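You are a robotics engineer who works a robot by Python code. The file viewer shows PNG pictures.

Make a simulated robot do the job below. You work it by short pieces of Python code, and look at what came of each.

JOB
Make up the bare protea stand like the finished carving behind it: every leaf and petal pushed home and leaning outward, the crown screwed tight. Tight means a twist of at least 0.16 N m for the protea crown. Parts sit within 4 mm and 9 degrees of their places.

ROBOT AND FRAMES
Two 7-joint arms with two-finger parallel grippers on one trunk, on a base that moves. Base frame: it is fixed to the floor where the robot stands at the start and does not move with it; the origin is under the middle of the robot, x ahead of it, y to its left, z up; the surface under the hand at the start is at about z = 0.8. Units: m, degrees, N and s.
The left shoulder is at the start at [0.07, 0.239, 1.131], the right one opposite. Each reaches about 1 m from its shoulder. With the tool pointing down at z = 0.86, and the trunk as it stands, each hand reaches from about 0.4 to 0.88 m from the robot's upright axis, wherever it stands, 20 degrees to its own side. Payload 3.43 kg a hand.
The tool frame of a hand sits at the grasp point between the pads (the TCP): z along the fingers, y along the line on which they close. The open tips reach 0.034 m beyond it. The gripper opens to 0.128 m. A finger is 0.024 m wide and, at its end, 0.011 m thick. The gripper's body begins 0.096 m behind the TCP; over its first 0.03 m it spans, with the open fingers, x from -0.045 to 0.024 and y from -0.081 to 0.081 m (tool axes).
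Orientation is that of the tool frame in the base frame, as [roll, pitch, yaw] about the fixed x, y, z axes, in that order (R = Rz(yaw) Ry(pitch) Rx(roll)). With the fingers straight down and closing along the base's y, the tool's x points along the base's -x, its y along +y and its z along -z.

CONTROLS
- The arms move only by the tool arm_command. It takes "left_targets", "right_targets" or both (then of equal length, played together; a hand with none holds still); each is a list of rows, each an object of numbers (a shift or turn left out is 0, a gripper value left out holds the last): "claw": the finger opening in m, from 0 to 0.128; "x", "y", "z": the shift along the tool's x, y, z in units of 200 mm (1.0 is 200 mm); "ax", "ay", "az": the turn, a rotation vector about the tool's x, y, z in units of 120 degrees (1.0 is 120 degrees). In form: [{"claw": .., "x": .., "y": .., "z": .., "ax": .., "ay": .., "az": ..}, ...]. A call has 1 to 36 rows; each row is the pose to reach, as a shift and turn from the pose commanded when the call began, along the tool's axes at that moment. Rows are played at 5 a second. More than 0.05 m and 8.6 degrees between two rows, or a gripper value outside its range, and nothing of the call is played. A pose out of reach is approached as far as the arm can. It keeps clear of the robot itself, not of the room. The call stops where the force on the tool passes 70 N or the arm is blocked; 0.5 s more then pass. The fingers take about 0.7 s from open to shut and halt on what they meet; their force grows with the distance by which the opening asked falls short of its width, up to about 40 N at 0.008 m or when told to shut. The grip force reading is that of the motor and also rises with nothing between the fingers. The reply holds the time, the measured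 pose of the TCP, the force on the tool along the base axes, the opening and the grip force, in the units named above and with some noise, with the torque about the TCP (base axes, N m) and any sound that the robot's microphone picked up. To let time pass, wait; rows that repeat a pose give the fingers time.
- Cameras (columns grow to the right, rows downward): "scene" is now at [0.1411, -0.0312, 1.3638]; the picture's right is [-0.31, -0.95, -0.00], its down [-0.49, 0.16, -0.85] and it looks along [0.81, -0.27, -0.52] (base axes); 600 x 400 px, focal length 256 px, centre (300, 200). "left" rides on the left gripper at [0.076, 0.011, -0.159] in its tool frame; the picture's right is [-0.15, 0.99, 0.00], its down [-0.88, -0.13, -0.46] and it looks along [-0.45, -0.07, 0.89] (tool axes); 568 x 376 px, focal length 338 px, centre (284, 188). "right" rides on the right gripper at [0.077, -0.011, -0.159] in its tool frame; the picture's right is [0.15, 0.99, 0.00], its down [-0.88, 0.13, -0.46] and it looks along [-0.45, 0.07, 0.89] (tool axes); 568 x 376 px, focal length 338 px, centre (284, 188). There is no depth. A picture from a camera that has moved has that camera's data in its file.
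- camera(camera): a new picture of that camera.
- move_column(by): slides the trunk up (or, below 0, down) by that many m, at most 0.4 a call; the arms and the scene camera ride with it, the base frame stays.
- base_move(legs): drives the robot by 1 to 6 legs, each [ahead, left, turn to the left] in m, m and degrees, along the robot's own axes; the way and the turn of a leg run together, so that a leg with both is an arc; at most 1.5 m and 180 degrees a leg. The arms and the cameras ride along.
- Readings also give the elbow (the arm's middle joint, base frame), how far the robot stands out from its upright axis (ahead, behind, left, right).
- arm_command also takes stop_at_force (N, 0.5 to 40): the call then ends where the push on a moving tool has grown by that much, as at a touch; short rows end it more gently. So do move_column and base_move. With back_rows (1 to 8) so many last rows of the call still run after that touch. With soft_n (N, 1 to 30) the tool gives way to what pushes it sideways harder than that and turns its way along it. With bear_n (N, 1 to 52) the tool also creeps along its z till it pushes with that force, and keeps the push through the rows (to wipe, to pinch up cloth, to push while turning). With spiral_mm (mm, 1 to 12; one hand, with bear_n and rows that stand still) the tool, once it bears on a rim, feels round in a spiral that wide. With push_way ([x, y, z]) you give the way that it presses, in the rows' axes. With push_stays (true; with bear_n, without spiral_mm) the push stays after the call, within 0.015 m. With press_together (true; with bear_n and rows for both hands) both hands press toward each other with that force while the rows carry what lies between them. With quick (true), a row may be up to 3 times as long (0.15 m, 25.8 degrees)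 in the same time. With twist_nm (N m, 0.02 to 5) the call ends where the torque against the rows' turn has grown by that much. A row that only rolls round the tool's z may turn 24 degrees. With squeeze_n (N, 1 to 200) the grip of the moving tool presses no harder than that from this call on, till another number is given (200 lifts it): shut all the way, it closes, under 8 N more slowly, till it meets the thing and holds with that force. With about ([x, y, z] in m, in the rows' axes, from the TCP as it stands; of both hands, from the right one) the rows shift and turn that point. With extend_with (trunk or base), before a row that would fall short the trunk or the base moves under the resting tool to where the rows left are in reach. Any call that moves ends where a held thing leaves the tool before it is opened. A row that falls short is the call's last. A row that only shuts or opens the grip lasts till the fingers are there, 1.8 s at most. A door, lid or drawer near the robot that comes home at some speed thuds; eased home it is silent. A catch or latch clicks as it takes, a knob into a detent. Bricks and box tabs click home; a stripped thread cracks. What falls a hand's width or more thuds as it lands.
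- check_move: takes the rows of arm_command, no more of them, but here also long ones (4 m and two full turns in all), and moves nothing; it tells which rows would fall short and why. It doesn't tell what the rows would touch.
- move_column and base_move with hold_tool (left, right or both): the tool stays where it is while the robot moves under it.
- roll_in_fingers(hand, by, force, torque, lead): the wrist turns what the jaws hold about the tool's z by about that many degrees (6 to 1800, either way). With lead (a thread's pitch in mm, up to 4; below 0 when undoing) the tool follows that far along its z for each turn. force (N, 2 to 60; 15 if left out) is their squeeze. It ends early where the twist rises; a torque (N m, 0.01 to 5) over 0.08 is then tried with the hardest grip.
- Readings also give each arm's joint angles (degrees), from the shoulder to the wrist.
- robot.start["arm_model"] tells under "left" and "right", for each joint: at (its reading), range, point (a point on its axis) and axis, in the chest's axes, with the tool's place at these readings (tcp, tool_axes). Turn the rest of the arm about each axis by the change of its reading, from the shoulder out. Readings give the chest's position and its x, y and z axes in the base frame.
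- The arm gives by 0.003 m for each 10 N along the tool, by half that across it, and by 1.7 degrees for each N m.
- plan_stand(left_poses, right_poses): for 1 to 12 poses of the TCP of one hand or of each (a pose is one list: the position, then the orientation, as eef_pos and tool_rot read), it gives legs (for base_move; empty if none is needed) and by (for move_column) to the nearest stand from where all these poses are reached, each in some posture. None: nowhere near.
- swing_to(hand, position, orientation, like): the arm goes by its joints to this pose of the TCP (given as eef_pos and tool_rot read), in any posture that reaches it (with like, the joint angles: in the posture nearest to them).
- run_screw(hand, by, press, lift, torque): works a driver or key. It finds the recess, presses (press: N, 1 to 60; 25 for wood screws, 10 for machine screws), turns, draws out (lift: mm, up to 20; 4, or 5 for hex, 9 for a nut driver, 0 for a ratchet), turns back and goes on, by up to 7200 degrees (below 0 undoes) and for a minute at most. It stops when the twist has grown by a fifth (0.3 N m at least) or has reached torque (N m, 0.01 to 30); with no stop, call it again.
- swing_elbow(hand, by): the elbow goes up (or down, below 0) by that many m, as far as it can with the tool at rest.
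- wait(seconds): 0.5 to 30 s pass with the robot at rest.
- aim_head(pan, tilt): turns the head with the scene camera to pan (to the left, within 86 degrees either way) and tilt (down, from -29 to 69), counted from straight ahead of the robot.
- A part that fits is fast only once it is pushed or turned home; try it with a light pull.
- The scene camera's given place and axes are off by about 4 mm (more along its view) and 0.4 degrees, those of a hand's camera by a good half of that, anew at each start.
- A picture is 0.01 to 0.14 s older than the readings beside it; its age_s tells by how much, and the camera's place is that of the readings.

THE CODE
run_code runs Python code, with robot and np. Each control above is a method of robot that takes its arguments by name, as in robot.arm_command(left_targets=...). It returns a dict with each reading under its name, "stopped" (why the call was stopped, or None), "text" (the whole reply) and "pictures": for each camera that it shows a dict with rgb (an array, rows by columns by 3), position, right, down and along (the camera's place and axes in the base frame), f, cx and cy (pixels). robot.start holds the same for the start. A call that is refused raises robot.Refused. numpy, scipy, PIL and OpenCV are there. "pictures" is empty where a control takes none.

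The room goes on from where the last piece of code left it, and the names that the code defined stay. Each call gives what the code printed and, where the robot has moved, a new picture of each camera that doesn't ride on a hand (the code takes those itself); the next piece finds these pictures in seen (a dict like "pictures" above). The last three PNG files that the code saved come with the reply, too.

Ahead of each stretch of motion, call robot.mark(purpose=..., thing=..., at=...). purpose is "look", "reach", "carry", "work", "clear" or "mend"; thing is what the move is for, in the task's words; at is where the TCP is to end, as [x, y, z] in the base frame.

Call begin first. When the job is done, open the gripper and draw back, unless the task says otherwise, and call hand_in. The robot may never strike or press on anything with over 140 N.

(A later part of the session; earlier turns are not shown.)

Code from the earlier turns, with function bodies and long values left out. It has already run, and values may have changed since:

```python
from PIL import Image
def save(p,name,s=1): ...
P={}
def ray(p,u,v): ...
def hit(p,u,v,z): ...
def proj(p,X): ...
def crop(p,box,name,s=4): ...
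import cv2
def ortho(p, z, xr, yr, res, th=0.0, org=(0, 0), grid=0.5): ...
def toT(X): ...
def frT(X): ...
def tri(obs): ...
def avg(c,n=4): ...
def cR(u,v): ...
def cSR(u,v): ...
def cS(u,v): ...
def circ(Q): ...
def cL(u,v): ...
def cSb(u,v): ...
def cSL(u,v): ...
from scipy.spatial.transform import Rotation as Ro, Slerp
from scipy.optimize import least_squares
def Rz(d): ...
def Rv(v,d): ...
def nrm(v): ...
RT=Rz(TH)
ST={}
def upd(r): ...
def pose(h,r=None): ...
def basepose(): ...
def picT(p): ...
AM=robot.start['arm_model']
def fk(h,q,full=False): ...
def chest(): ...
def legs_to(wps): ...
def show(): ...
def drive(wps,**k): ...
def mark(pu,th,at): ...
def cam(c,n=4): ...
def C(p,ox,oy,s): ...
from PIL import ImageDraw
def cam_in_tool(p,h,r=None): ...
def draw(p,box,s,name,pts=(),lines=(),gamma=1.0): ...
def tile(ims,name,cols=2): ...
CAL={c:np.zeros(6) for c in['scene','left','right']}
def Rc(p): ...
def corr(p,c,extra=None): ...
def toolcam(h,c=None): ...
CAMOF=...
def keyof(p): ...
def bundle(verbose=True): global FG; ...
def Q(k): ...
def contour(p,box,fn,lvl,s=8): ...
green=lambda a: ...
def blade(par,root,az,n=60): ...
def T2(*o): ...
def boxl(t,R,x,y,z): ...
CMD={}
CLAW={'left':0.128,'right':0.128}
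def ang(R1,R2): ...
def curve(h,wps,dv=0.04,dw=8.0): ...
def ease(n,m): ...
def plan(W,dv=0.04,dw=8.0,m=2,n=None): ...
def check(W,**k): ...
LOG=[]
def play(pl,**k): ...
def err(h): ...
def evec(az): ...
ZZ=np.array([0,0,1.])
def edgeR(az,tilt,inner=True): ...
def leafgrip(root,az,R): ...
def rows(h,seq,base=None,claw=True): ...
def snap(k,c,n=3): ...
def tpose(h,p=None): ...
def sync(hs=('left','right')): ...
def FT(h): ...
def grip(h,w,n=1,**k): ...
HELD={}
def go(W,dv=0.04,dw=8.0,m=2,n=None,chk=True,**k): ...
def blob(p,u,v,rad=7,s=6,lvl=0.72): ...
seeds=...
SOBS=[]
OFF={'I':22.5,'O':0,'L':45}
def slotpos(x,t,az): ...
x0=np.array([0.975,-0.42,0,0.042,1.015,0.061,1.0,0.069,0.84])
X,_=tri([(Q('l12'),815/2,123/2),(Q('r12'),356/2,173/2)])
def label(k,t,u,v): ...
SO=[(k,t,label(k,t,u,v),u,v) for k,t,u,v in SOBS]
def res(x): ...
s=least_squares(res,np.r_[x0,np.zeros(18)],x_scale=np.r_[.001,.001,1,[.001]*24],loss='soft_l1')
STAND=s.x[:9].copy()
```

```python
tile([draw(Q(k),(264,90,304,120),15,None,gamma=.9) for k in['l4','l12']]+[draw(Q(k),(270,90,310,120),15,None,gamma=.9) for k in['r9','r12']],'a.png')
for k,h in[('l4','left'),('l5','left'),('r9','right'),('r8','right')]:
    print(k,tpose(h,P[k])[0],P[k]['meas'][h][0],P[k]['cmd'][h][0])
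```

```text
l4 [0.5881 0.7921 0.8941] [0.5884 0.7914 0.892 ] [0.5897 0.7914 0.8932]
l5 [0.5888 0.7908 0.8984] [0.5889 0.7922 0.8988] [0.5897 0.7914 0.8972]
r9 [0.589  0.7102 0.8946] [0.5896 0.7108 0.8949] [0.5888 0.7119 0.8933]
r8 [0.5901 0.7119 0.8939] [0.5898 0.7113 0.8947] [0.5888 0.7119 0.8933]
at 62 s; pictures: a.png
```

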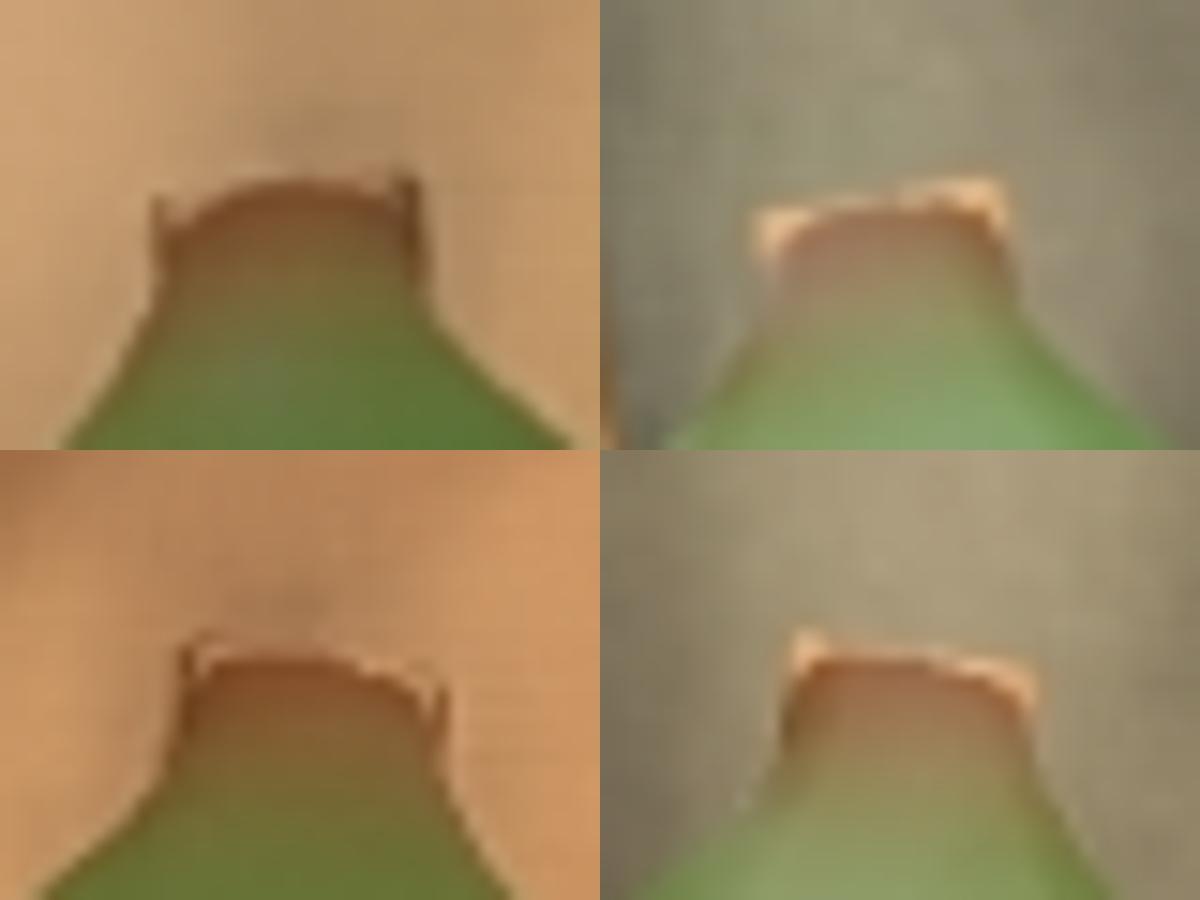

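```python
def Ry(d): return Rv([0,1,0],d)
def setheld(h,pickpic,uv,zsurf,az,lean=4.0,back=0.0028):
    # G: part frame (origin tang top centre, x outward, z up the tang) in the tool frame
    t,R=tpose(h,P[pickpic]);X=hit(Q(pickpic),*uv,zsurf)+evec(az)*back
    HELD[h]=dict(g=R.T@(X-t),Rg=R.T@Rz(az)@Ry(lean));return HELD[h]
print(setheld('left','l4',(282.7,102.9),0.8207,179.4));print(setheld('right','r9',(291.0,103.6),0.8207,179.4))
def toolfor(h,X,az):
    R=Rz(az)@HELD[h]['Rg'].T;return X-R@HELD[h]['g'],R
def slot(t,az): return slotpos(STAND,t,az),az+STAND[2]
W={}
for h,a in[('left',-45),('right',45)]:
    X,az=slot('L',a);e=evec(az)
    W[h]=[toolfor(h,X+e*0.065+ZZ*0.19,az),toolfor(h,X+e*0.04+ZZ*0.08,az),toolfor(h,X+e*0.018+ZZ*0.035,az)];print(W[h][-1][0])
mark('carry','leaves',W['left'][-1][0])
go(W,dv=0.035);show();print(err('left'),err('right'))
snap('l13','left',6);snap('r13','right',6)
save(P['l13'],'a.png',2);save(P['r13'],'b.png',2)
```

```text
{'g': array([0.0162, 0.0003, 0.0938]), 'Rg': array([[-0.9007,  0.0023,  0.4344],
       [ 0.0027,  1.    ,  0.0003],
       [-0.4344,  0.0014, -0.9007]])}
{'g': array([0.0146, 0.0002, 0.0938]), 'Rg': array([[-0.8991,  0.0022,  0.4378],
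       [ 0.0012,  1.    , -0.0025],
       [-0.4378, -0.0017, -0.8991]])}
[ 1.0677 -0.5206  0.9452]
[ 1.0693 -0.3209  0.9457]
Traceback (most recent call last):
  File "code35", line 16, in <module>
    go(W,dv=0.035);show();print(err('left'),err('right'))
    ~~^^^^^^^^^^^^
  File "code29", line 8, in go
    if 'every row is in reach' not in t: raise RuntimeError(t)
                                         ^^^^^^^^^^^^^^^^^^^^^
RuntimeError: left hand would fall short: row 2, 3, 4, 5, 6, 7, 8, 9 (row 2: joint 4 at its end (1 is at the shoulder); short by 0.019 m and 5.0 degrees; another posture of the arm reaches the last pose; with extend_with the robot looks for a place from which the rows are in reach)
right hand would fall short: row 3, 4, 5, 6, 7, 8 (row 3: joint 4 at its end (1 is at the shoulder); short by 0.01 m and 3.0 degrees; another posture of the arm reaches the last pose; with extend_with the robot looks for a place from which the rows are in reach)
at 62 s; pictures: scene
```

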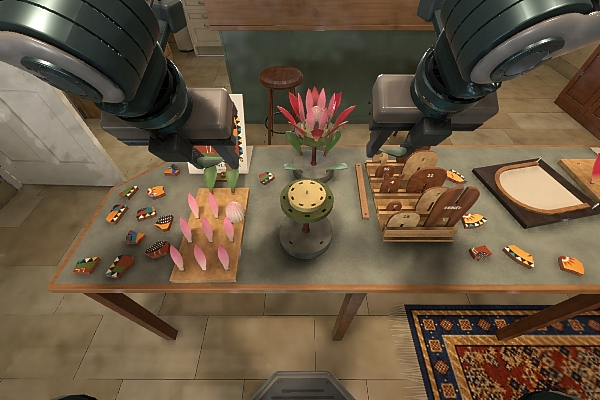

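```python
for q4 in[2,10,20,40,90,144]:
    _,_,pp=fk('left',[0,0,0,q4,0,0,0],True);print(q4,np.linalg.norm(pp[5]-pp[1]))
def shoulder(h):
    c,R=chest();return c+R@np.array(AM[h]['point'][1])
def wdist(h,p,R): return np.linalg.norm(p-0.236*R[:,2]-shoulder(h))
for h,a in[('left',-45),('right',45)]:
    X,az=slot('L',a);e=evec(az)
    p1,R1=toolfor(h,X+e*0.04+ZZ*0.08,az)
    Rm=Slerp([0,1],Ro.from_matrix([CMD[h][1],R1]))(0.55).as_matrix()
    W[h]=[(np.array([1.075,p1[1]+0.025*np.sign(a),1.13]),Rm),(p1,R1),toolfor(h,X+e*0.018+ZZ*0.035,az)]
pl=plan(W,0.035)
for h in pl:
    print(h,np.round([wdist(h,p,R) for p,R,c in pl[h]],3));print('root r,z',[(round(np.linalg.norm((p+R@HELD[h]['g'])[:2]-STAND[:2]),3),round((p+R@HELD[h]['g'])[2],3)) for p,R,c in pl[h]])
check(W,dv=0.035);
```

```text
2 0.7661165583734174
10 0.7679178739977159
20 0.7649838050511094
40 0.7419705180798007
90 0.5907954284394655
144 0.3110852544790352
left [0.313 0.312 0.314 0.318 0.323 0.327 0.333 0.342 0.356 0.373 0.39  0.399]
root r,z [(np.float64(0.175), np.float64(1.191)), (np.float64(0.166), np.float64(1.169)), (np.float64(0.154), np.float64(1.137)), (np.float64(0.142), np.float64(1.103)), (np.float64(0.132), np.float64(1.069)), (np.float64(0.125), np.float64(1.034)), (np.float64(0.12), np.float64(1.0)), (np.float64(0.115), np.float64(0.965)), (np.float64(0.111), np.float64(0.931)), (np.float64(0.103), np.float64(0.898)), (np.float64(0.092), np.float64(0.878)), (np.float64(0.086), np.float64(0.868))]
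right [0.33  0.324 0.318 0.316 0.317 0.321 0.327 0.336 0.349 0.367 0.383 0.392]
root r,z [(np.float64(0.147), np.float64(1.191)), (np.float64(0.144), np.float64(1.169)), (np.float64(0.139), np.float64(1.134)), (np.float64(0.134), np.float64(1.1)), (np.float64(0.13), np.float64(1.066)), (np.float64(0.126), np.float64(1.031)), (np.float64(0.121), np.float64(0.997)), (np.float64(0.116), np.float64(0.963)), (np.float64(0.111), np.float64(0.93)), (np.float64(0.103), np.float64(0.897)), (np.float64(0.092), np.float64(0.877)), (np.float64(0.086), np.float64(0.868))]
12 every row is in reach
at 62 s; pictures: scene
```

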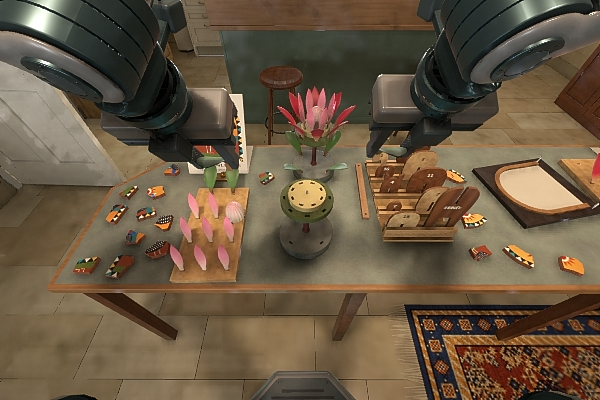

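```python
mark('carry','leaves',W['left'][-1][0])
go(W,dv=0.035);show();print(err('left'),err('right'))
snap('l13','left',6);snap('r13','right',6)
save(P['l13'],'a.png',2);save(P['r13'],'b.png',2)
```

```text
["left joints allow a turn about the tool's z of: [270.0, -180.0]", "right joints allow a turn about the tool's z of: [180.0, -260.0]"]
t 65.5 stopped None base [  1.5603  -0.4334 179.9   ] chestz 1.3249
left [ 1.0668 -0.519   0.9449] F [-0.1105 -0.2604  1.    ] w 0.0471 26.9 q [90.4, 35.0, -122.4, 129.5, -137.6, 52.5, 66.8]
right [ 1.0688 -0.3202  0.9449] F [ 0.0927  0.0375 -0.4   ] w 0.0476 26.0 q [89.8, 39.3, -122.1, 130.8, -138.8, 52.5, 65.7]
err mm [-0.9  1.7 -0.3] deg [-0.05 -0.16 -0.2 ] err mm [-0.6  0.7 -0.8] deg [-0.06  0.27 -0.14]
at 65 s; pictures: scene, a.png, b.png
```

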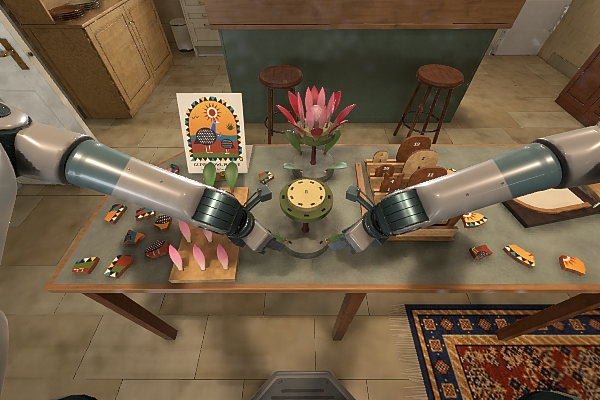

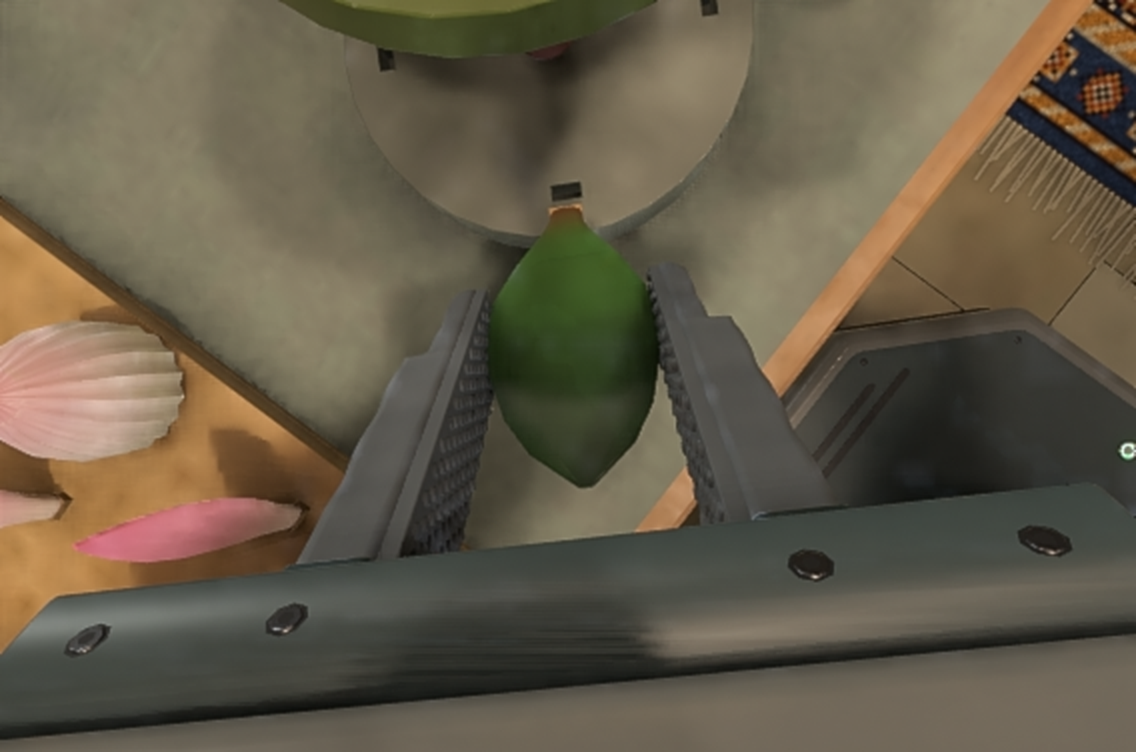

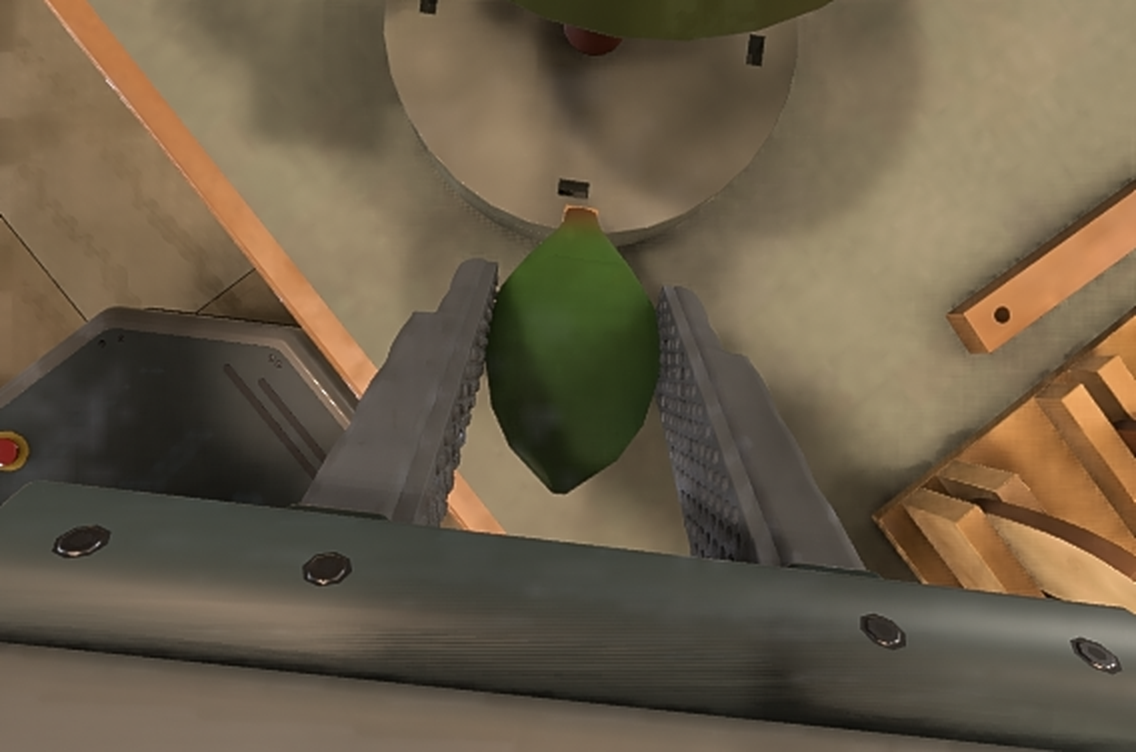

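```python
def rectfit(p,X,az,half=(0.0033,0.0065),s=0.00025,R=0.012,show=False):
    # rectified patch round a slot; returns centre offset (radial, tangential), size
    e=evec(az);t=np.cross(ZZ,e);g=np.arange(-R,R+1e-9,s);A,Bq=np.meshgrid(g,g,indexing='ij')
    uv=proj(p,(X+A[...,None]*e+Bq[...,None]*t).reshape(-1,3)).reshape(len(g),len(g),2)-0.5
    im=cv2.remap(p['rgb'],uv[...,0].astype(np.float32),uv[...,1].astype(np.float32),cv2.INTER_CUBIC)
    return im,g
ims=[]
for k,a0 in[('l13',-45),('r13',45)]:
    for a in(a0,a0-90,a0+90):
        X,az=slot('L',a);u,v=proj(Q(k),X);b=blob(P[k],u,v,rad=12,lvl=0.68)
        print(k,a,np.round([u,v],1),b, None if b is None else (hit(Q(k),*b,X[2])-X)*1000)
        im,g=rectfit(Q(k),X,az);im=Image.fromarray((255*(im/255.)**.7).astype(np.uint8)).resize((len(g)*4,len(g)*4),Image.BICUBIC);d=ImageDraw.Draw(im);c0=len(g)*2
        d.rectangle([c0-6.5*16,c0-3.3*16,c0+6.5*16,c0+3.3*16],outline=(255,255,0));ims.append(im)
tile(ims,'a.png',3)
```

```text
l13 -45 [281.1  96.4] [283.1557  95.8744] [1.1513 1.4059 0.    ]
l13 -135 [191.5  29.4] [193.1255  29.637 ] [1.2631 0.6581 0.    ]
l13 45 [351.    1.9] [351.0972  -4.845 ] [-3.2296  4.4637  0.    ]
r13 45 [288.2  95.7] [286.6472  94.4938] [ 0.4275 -1.5606  0.    ]
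r13 -45 [216.8   1.6] [216.7116  -4.1508] [-2.8552 -3.7258  0.    ]
r13 135 [377.6  27.2] [377.7957  25.3014] [-1.0876 -1.1565  0.    ]
at 65 s; pictures: a.png
```

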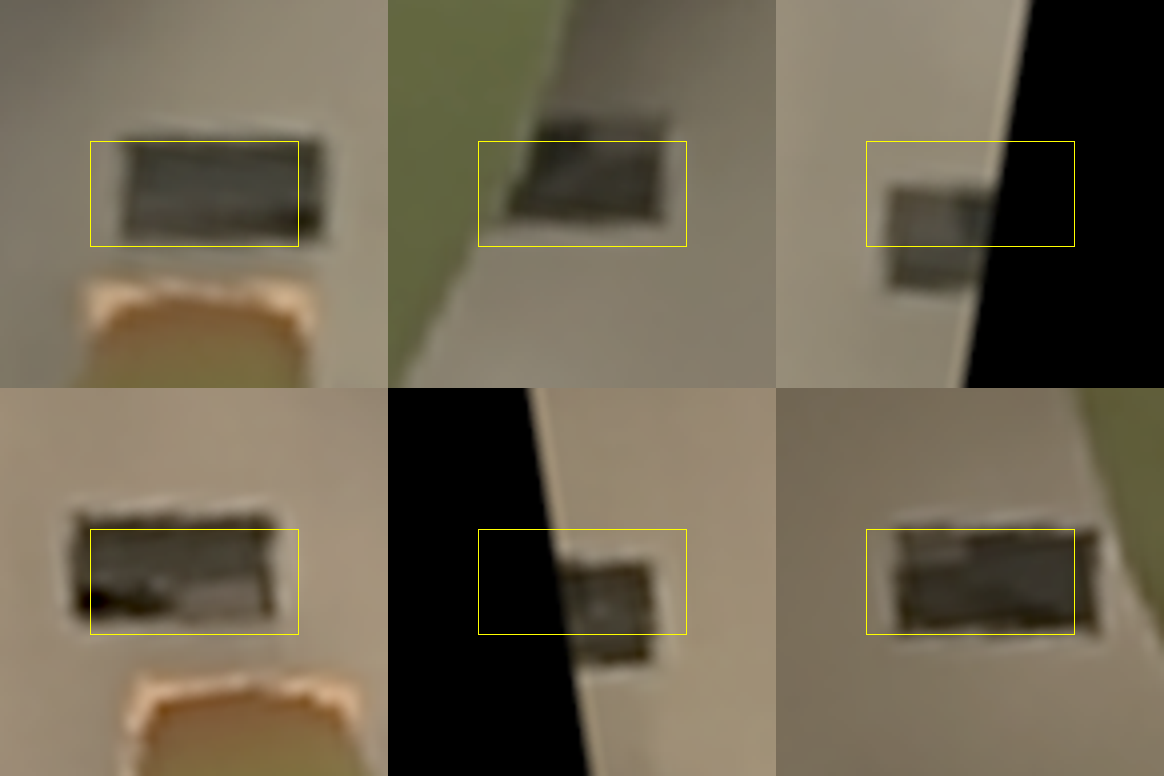

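```python
STAND[7]=0.0685;STAND[8]=0.835
setheld('left','l4',(282.7,102.9),0.8207,179.4,lean=3.5,back=0.003);setheld('right','r9',(291.0,103.6),0.8207,179.4,lean=3.5,back=0.003)
TG={}
TG['left']=(hit(Q('l13'),283.16,95.87,STAND[8]),slot('L',-45)[1]);TG['right']=(hit(Q('r13'),286.65,94.49,STAND[8]),slot('L',45)[1])
CMD['left']=tpose('left',P['l13']);CMD['right']=tpose('right',P['r13'])
def partpos(h,r=None):
    p,R=r or tpose(h);return p+R@HELD[h]['g']
def rel(h):
    X,az=TG[h];e=evec(az);M=np.array([e,np.cross(ZZ,e),ZZ]);F,Tq=FT(h)
    return 'part(cam) %s part(eef) %s cmd %s F %s T %s w %.4f'%((M@(partpos(h)-X)*1000).round(1),(M@(partpos(h,pose(h))-X)*1000).round(1),(M@(partpos(h,CMD[h])-X)*1000).round(1),(M@F).round(1),(M@Tq).round(2),ST[h+'_grip_width'])
h='left';X,az=TG[h]
mark('carry','leaf',toolfor(h,X,az)[0])
go({h:[toolfor(h,X+ZZ*0.023,az)]},dv=0.012,m=1,squeeze_n=40);print(rel(h),ST['left_grasp_force'])
snap('l14','left',4)
go({h:[toolfor(h,X+ZZ*0.002,az)]},dv=0.001,m=0,stop_at_force=2.0);print(rel(h))
snap('l15','left',4);snap('r15','right',2)
tile([draw(Q(k),(254,75,314,125),10,None,gamma=.7) for k in['l13','l14','l15']],'a.png')
```

```text
["left joints allow a turn about the tool's z of: [270.0, -190.0]"]
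part(cam) [-0.1 -2.2 23.9] part(eef) [ 0.1 -0.7 23. ] cmd [ 0. -0. 23.] F [-0.5  0.   0.5] T [ 0.03 -0.01  0.  ] w 0.0472 38.6
STOPPED stopped in row 7 (left hand): the force on the tool changed by as much as was asked; the commanded pose now lies on the row's line, as far along as the tool got
["left joints allow a turn about the tool's z of: [270.0, -190.0]", "stopped in row 7 (left hand): the force on the tool changed by as much as was asked; the commanded pose now lies on the row's line, as far along as the tool got"]
part(cam) [-0.1 -2.2 19.4] part(eef) [ 0.7 -0.3 19.2] cmd [ 0.2 -1.4 19.4] F [-0.6  0.2  0.8] T [ 0.   -0.02  0.  ] w 0.0472
at 68 s; pictures: scene, a.png
```

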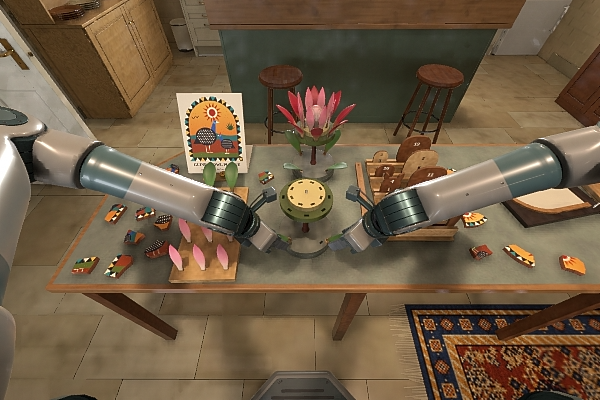

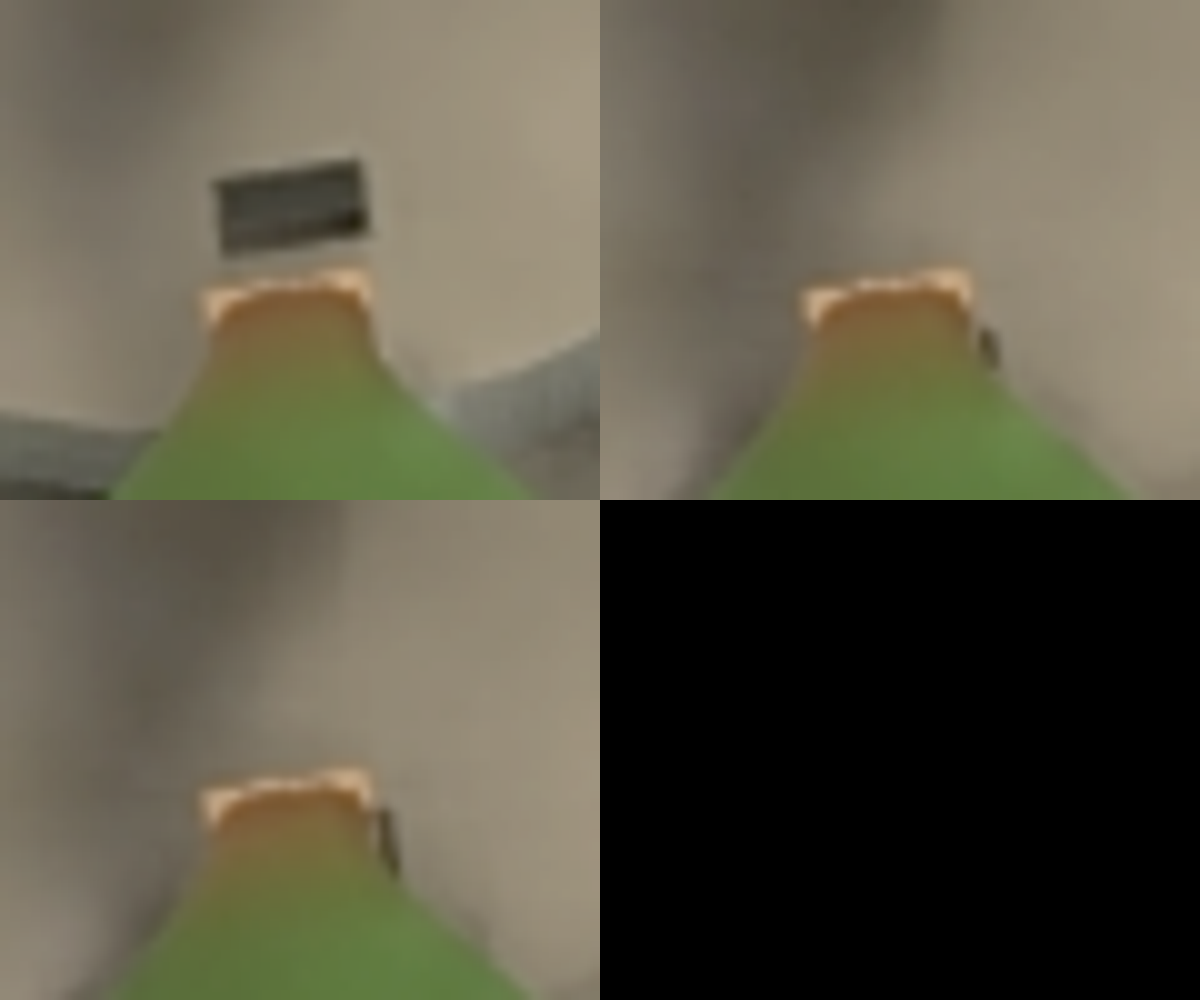

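```python
def frame(az): e=evec(az);return np.array([e,np.cross(ZZ,e),ZZ])
M=frame(az)
for k,(u,v) in[('l15',(389,308)),('l14',(396,326))]:
    cpt=hit(Q(k),254+u/10,75+v/10,STAND[8]);ctr=cpt+M[0]*0.00325-M[1]*0.00635
    print(k,'slot - part',M@(ctr-partpos('left',tpose('left',P[k])))*1000,'slot-TG',M@(ctr-X)*1000)
for k in['l13','l14','l15']:
    p,R=tpose('left',P[k]);print(k,np.degrees(Ro.from_matrix(R@HELD['left']['Rg']@Rz(az).T).as_rotvec())@M.T, M@(P[k]['meas']['left'][0]-p)*1000)
print(LOG[-1]);print(LOG[-2])
tile([draw(Q(k),(180,0,400,140),3,None,gamma=.7) for k in['l13','l14','l15']],'a.png')
```

```text
l15 slot - part [ -0.858    0.6746 -19.4331] slot-TG [-1.0028 -1.5142  0.    ]
l14 slot - part [ -0.358    1.0099 -23.8757] slot-TG [-0.426  -1.2299  0.    ]
l13 [ 0.0949 -0.6083 -0.3398] [ 0.0263 -0.8779 -0.2319]
l14 [ 0.0466 -0.0277  0.3169] [ 0.2951  1.1568 -0.9493]
l15 [ 0.0177 -0.0758  0.2527] [ 1.0354  1.5317 -0.3536]
time: 68.4
left_eef_pos: [0.79, -0.867, 0.9311]
left_tool_rot: [179.8, -26.3, 112.4]
left_force: [0.0, 0.6, 0.8]
left_wrist_torque: [-0.02, -0.01, 0.0]
left_grip_width: 0.0472
left_grasp_force: 38.3
left_joint angles: [87.9, 33.7, -121.4, 126.5, -138.9, 52.1, 66.9]
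left_elbow: [0.7073, -1.2406, 1.2952]
right_eef_pos: [0.8708, -0.697, 0.9448]
right_tool_rot: [-180.0, -26.2, -157.8]
right_force: [-0.5, -0.4, -0.2]
right_wrist_torque: [0.02, -0.02, -0.01]
right_grip_width: 0.0476
right_grasp_force: 26.5
right_joint angles: [89.8, 39.3, -122.1, 130.8, -138.8, 52.5, 65.7]
right_elbow: [1.0818, -0.3729, 1.305]
left joints allow a turn about the tool's z of: [270.0, -190.0]
trunk travel left (down, up): [-0.805, 0.135]
robot x, y, heading: [1.2843, -0.9863, 157.9]
stands out: [0.548, 0.299, 0.536, 0.572]
chest position: [1.2806, -0.9844, 1.3249]
chest axes: [[-0.9264, 0.3766, -0.004], [-0.3766, -0.9264, 0.0002], [-0.0036, 0.0017, 1.0]]
head pan, tilt: [0.0, 49.9]
stopped in row 7 (left hand): the force on the tool changed by as much as was asked; the commanded pose now lies on the row's line, as far along as the tool got
time: 66.5
left_eef_pos: [0.7894, -0.8666, 0.9349]
left_tool_rot: [179.8, -26.3, 112.4]
left_force: [-0.2, 0.5, 0.5]
left_wrist_torque: [0.0, -0.03, 0.0]
left_grip_width: 0.0472
left_grasp_force: 38.6
left_joint angles: [88.7, 33.6, -121.5, 126.9, -138.4, 52.1, 67.1]
left_elbow: [0.7045, -1.2401, 1.3008]
right_eef_pos: [0.8709, -0.6973, 0.9451]
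right_tool_rot: [-180.0, -26.2, -157.8]
right_force: [-0.5, 0.9, -0.3]
right_wrist_torque: [-0.01, 0.0, 0.0]
right_grip_width: 0.0476
right_grasp_force: 26.6
right_joint angles: [89.8, 39.3, -122.1, 130.9, -138.8, 52.5, 65.7]
right_elbow: [1.0818, -0.3729, 1.305]
left joints allow a turn about the tool's z of: [270.0, -190.0]
trunk travel left (down, up): [-0.808, 0.132]
robot x, y, heading: [1.2843, -0.9863, 157.9]
stands out: [0.548, 0.299, 0.535, 0.572]
chest position: [1.2805, -0.9847, 1.3249]
chest axes: [[-0.9264, 0.3765, -0.004], [-0.3765, -0.9264, 0.0], [-0.0037, 0.0015, 1.0]]
head pan, tilt: [0.0, 49.9]
at 68 s; pictures: a.png
```

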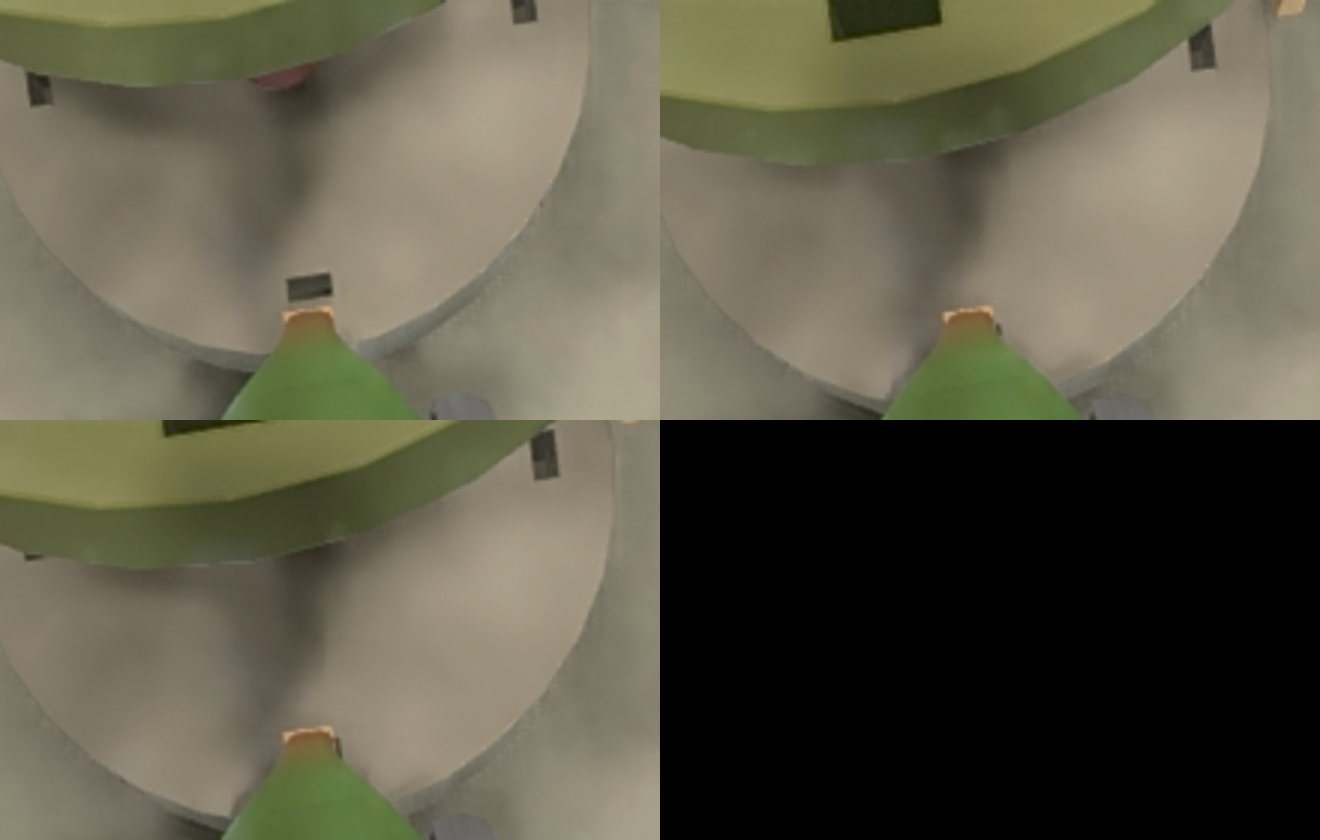

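```python
def nudge(h,steps,**k):
    # steps: list of (radial, tangential, up) in mm from the commanded pose
    M=frame(TG[h][1]);p,R=CMD[h]
    return play({h:[(p+M.T@np.array(s,float)/1000,R,CLAW[h]) for s in steps]},**k)
nudge('left',[(-0.3,0.4,0.8),(-0.65,0.8,0.8)]+[(-0.65,0.8,-z) for z in np.arange(0,18,1.0)],stop_at_force=3.0);print(rel('left'))
snap('l16','left',4)
tile([draw(Q(k),(254,75,314,125),10,None,gamma=.7) for k in['l15','l16']],'a.png')
```

```text
["left joints allow a turn about the tool's z of: [270.0, -190.0]"]
part(cam) [-0.1 -0.2  0.8] part(eef) [-0.8 -2.2  2. ] cmd [-0.5 -0.6  2.4] F [-0.4 -0.2 -1.1] T [ 0.01 -0.   -0.07] w 0.0472
at 73 s; pictures: scene, a.png
```

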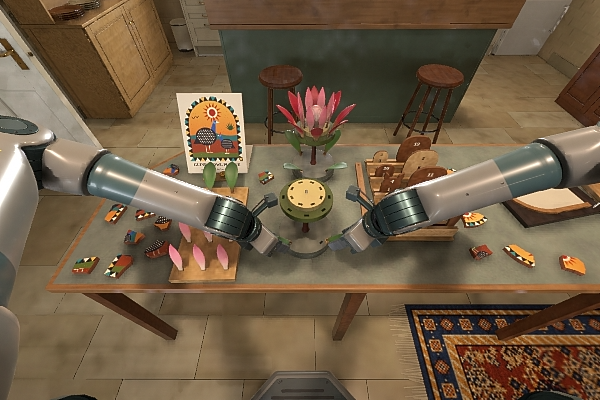

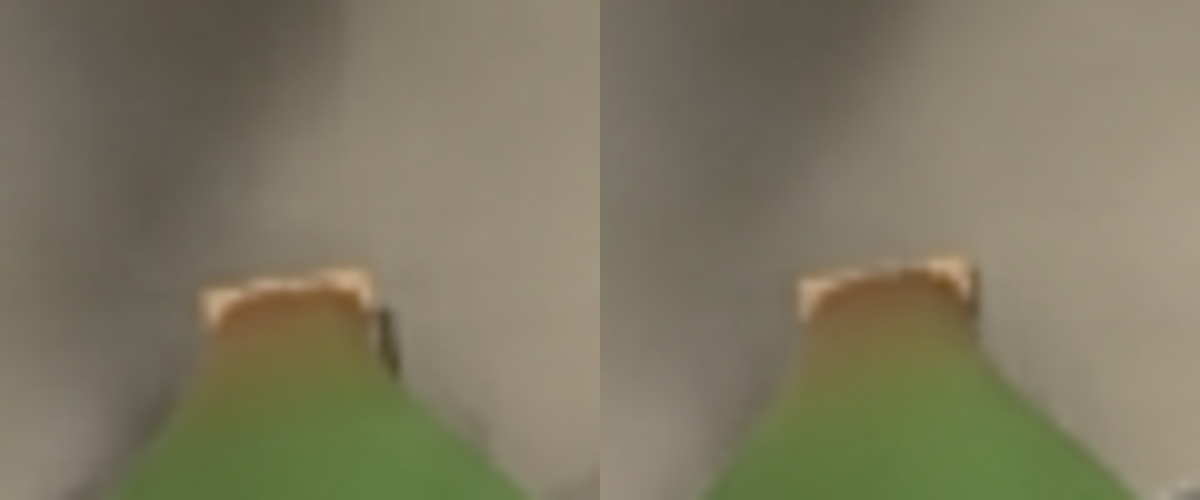

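```python
mark('work','leaf',toolfor('left',X,az)[0])
nudge('left',[(0,0,-z) for z in np.arange(0.7,6.5,0.7)],stop_at_force=8.0);print(rel('left'))
snap('l17','left',4)
tile([draw(Q(k),(224,75,344,265),4,None,gamma=.7) for k in['l16','l17']],'a.png')
```

```text
STOPPED stopped in row 8 (left hand): the force on the tool changed by as much as was asked; the commanded pose now lies on the row's line, as far along as the tool got
["left joints allow a turn about the tool's z of: [270.0, -190.0]", "stopped in row 8 (left hand): the force on the tool changed by as much as was asked; the commanded pose now lies on the row's line, as far along as the tool got"]
part(cam) [ 0.7 -0.2  0.9] part(eef) [-0.6 -1.7  0.9] cmd [ 0.1 -0.8  0.9] F [-0.1 -0.9 -0.1] T [ 0.03 -0.04  0.01] w 0.0472
at 75 s; pictures: scene, a.png
```

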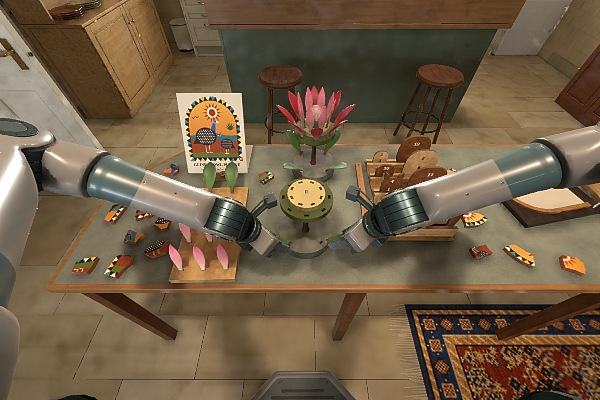

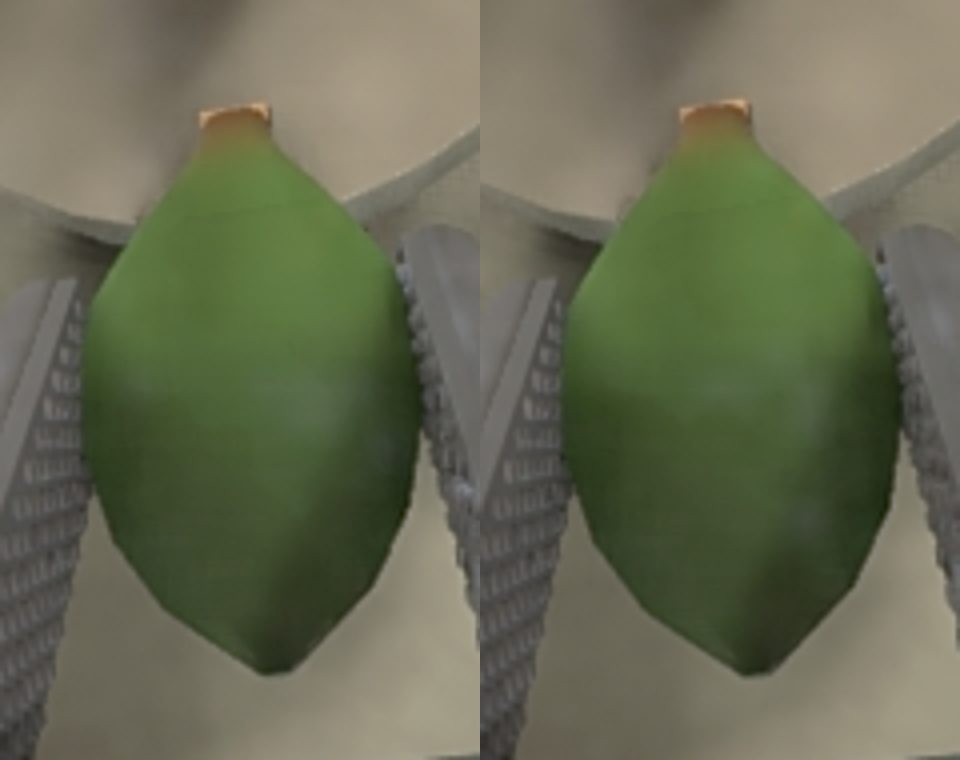

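```python
nudge('left',[(0,0,0.6),(0,0,1.2),(0,0,1.8),(0,0,1.8),(0,0,1.8),(0,0,1.8)]);print(rel('left'))
snap('l18','left',4)
tile([draw(Q(k),(180,0,400,140),3,None,gamma=.7) for k in['l17','l18']]+[draw(Q(k),(254,75,314,115),11,None,gamma=.7) for k in['l17','l18']],'a.png')
print(LOG[-1])
```

```text
["left joints allow a turn about the tool's z of: [270.0, -190.0]"]
part(cam) [ 0.  -2.   2.9] part(eef) [ 0.7 -0.2 -0.1] cmd [ 0.1 -0.8  2.7] F [-0.  -0.1 -0.3] T [-0.02 -0.04  0.01] w 0.0472
time: 76.2
left_eef_pos: [0.7905, -0.8668, 0.9118]
left_tool_rot: [180.0, -26.3, 112.5]
left_force: [-0.1, 0.0, -0.3]
left_mean force: [0.06, -0.21, -0.31]
left_wrist_torque: [-0.04, 0.0, 0.01]
left_grip_width: 0.0472
left_grasp_force: 38.6
left_joint angles: [85.1, 33.7, -120.8, 125.3, -141.1, 52.3, 66.7]
left_elbow: [0.708, -1.2397, 1.2745]
right_eef_pos: [0.8709, -0.6971, 0.945]
right_tool_rot: [-180.0, -26.2, -157.8]
right_force: [-0.9, -0.2, -0.6]
right_mean force: [-0.27, -0.12, -0.25]
right_wrist_torque: [0.01, -0.06, -0.02]
right_grip_width: 0.0476
right_grasp_force: 26.3
right_joint angles: [89.8, 39.3, -122.1, 130.8, -138.8, 52.5, 65.7]
right_elbow: [1.0818, -0.3729, 1.305]
left joints allow a turn about the tool's z of: [270.0, -190.0]
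trunk travel left (down, up): [-0.805, 0.135]
robot x, y, heading: [1.2843, -0.9863, 157.9]
stands out: [0.547, 0.299, 0.535, 0.572]
chest position: [1.2806, -0.9845, 1.3249]
chest axes: [[-0.9264, 0.3765, -0.004], [-0.3765, -0.9264, 0.0001], [-0.0036, 0.0016, 1.0]]
head pan, tilt: [0.0, 49.9]
at 76 s; pictures: scene, a.png
```

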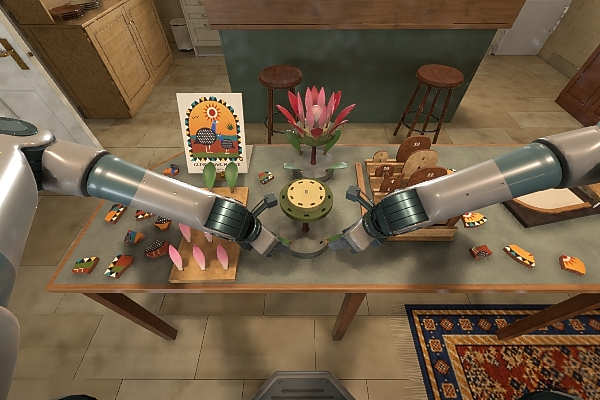

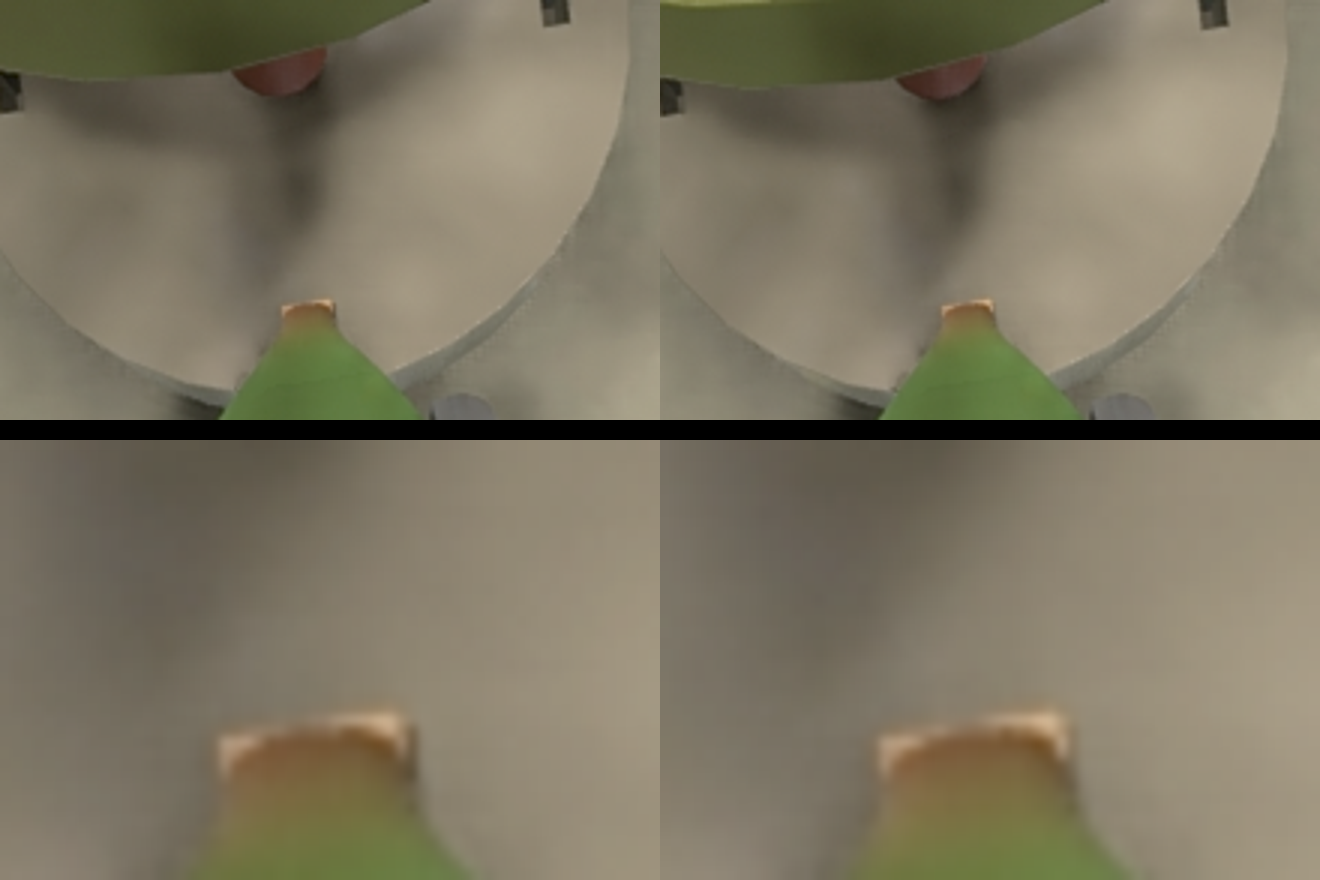

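```python
nudge('left',[(0,0,-z) for z in [1,2,3,4,5,6,6.5,6.5,6.5,6.5]]);print(rel('left'),RT.T@np.array(ST['left_mean force']))
snap('l19','left',4)
tile([draw(Q(k),(180,0,400,270),3,None,gamma=.7) for k in['l17','l19']],'a.png')
```

```text
["left joints allow a turn about the tool's z of: [270.0, -190.0]"]
part(cam) [ 0.7 -0.5  1.5] part(eef) [ 1.4 -1.1 -0.2] cmd [ 0.1 -0.8 -3.8] F [4.4 0.4 7.6] T [-0.02  0.15  0.02] w 0.0472 [ 2.6182 -3.17    8.47  ]
at 78 s; pictures: scene, a.png
```

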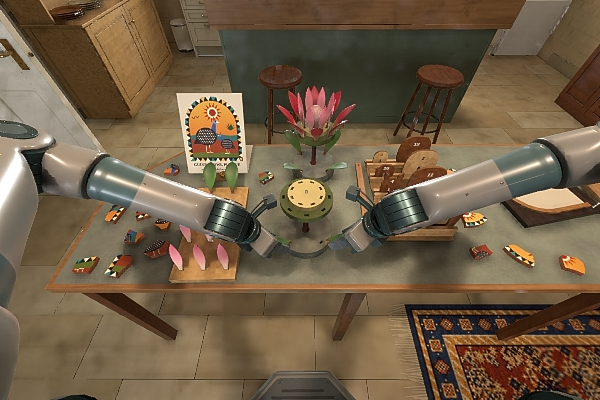

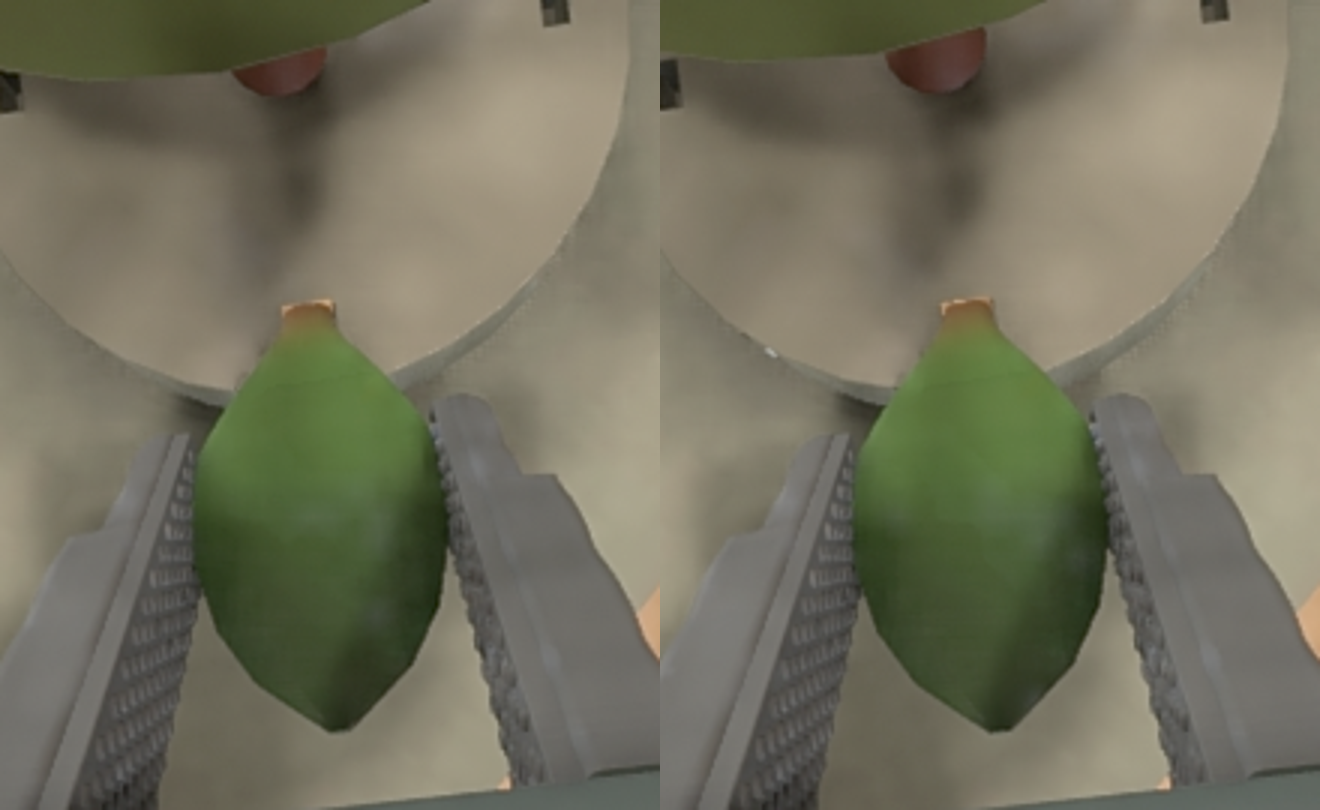

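```python
snap('r19','right',4)
tile([draw(Q('l14'),(370,0,470,60),6,None,gamma=.7),draw(Q('l15'),(370,0,470,60),6,None,gamma=.7),draw(Q('r15'),(140,0,240,60),6,None,gamma=.7),draw(Q('r19'),(140,0,240,60),6,None,gamma=.7)],'a.png')
u,v=proj(Q('s10'),[0.53,0.6,1.2]).astype(int)
tile([draw(Q('s11'),(110,165,170,215),10,None,gamma=.7),draw(Q('s12'),(370,130,430,180),10,None,gamma=.7)],'b.png')
```

```text
at 78 s; pictures: a.png, b.png
```

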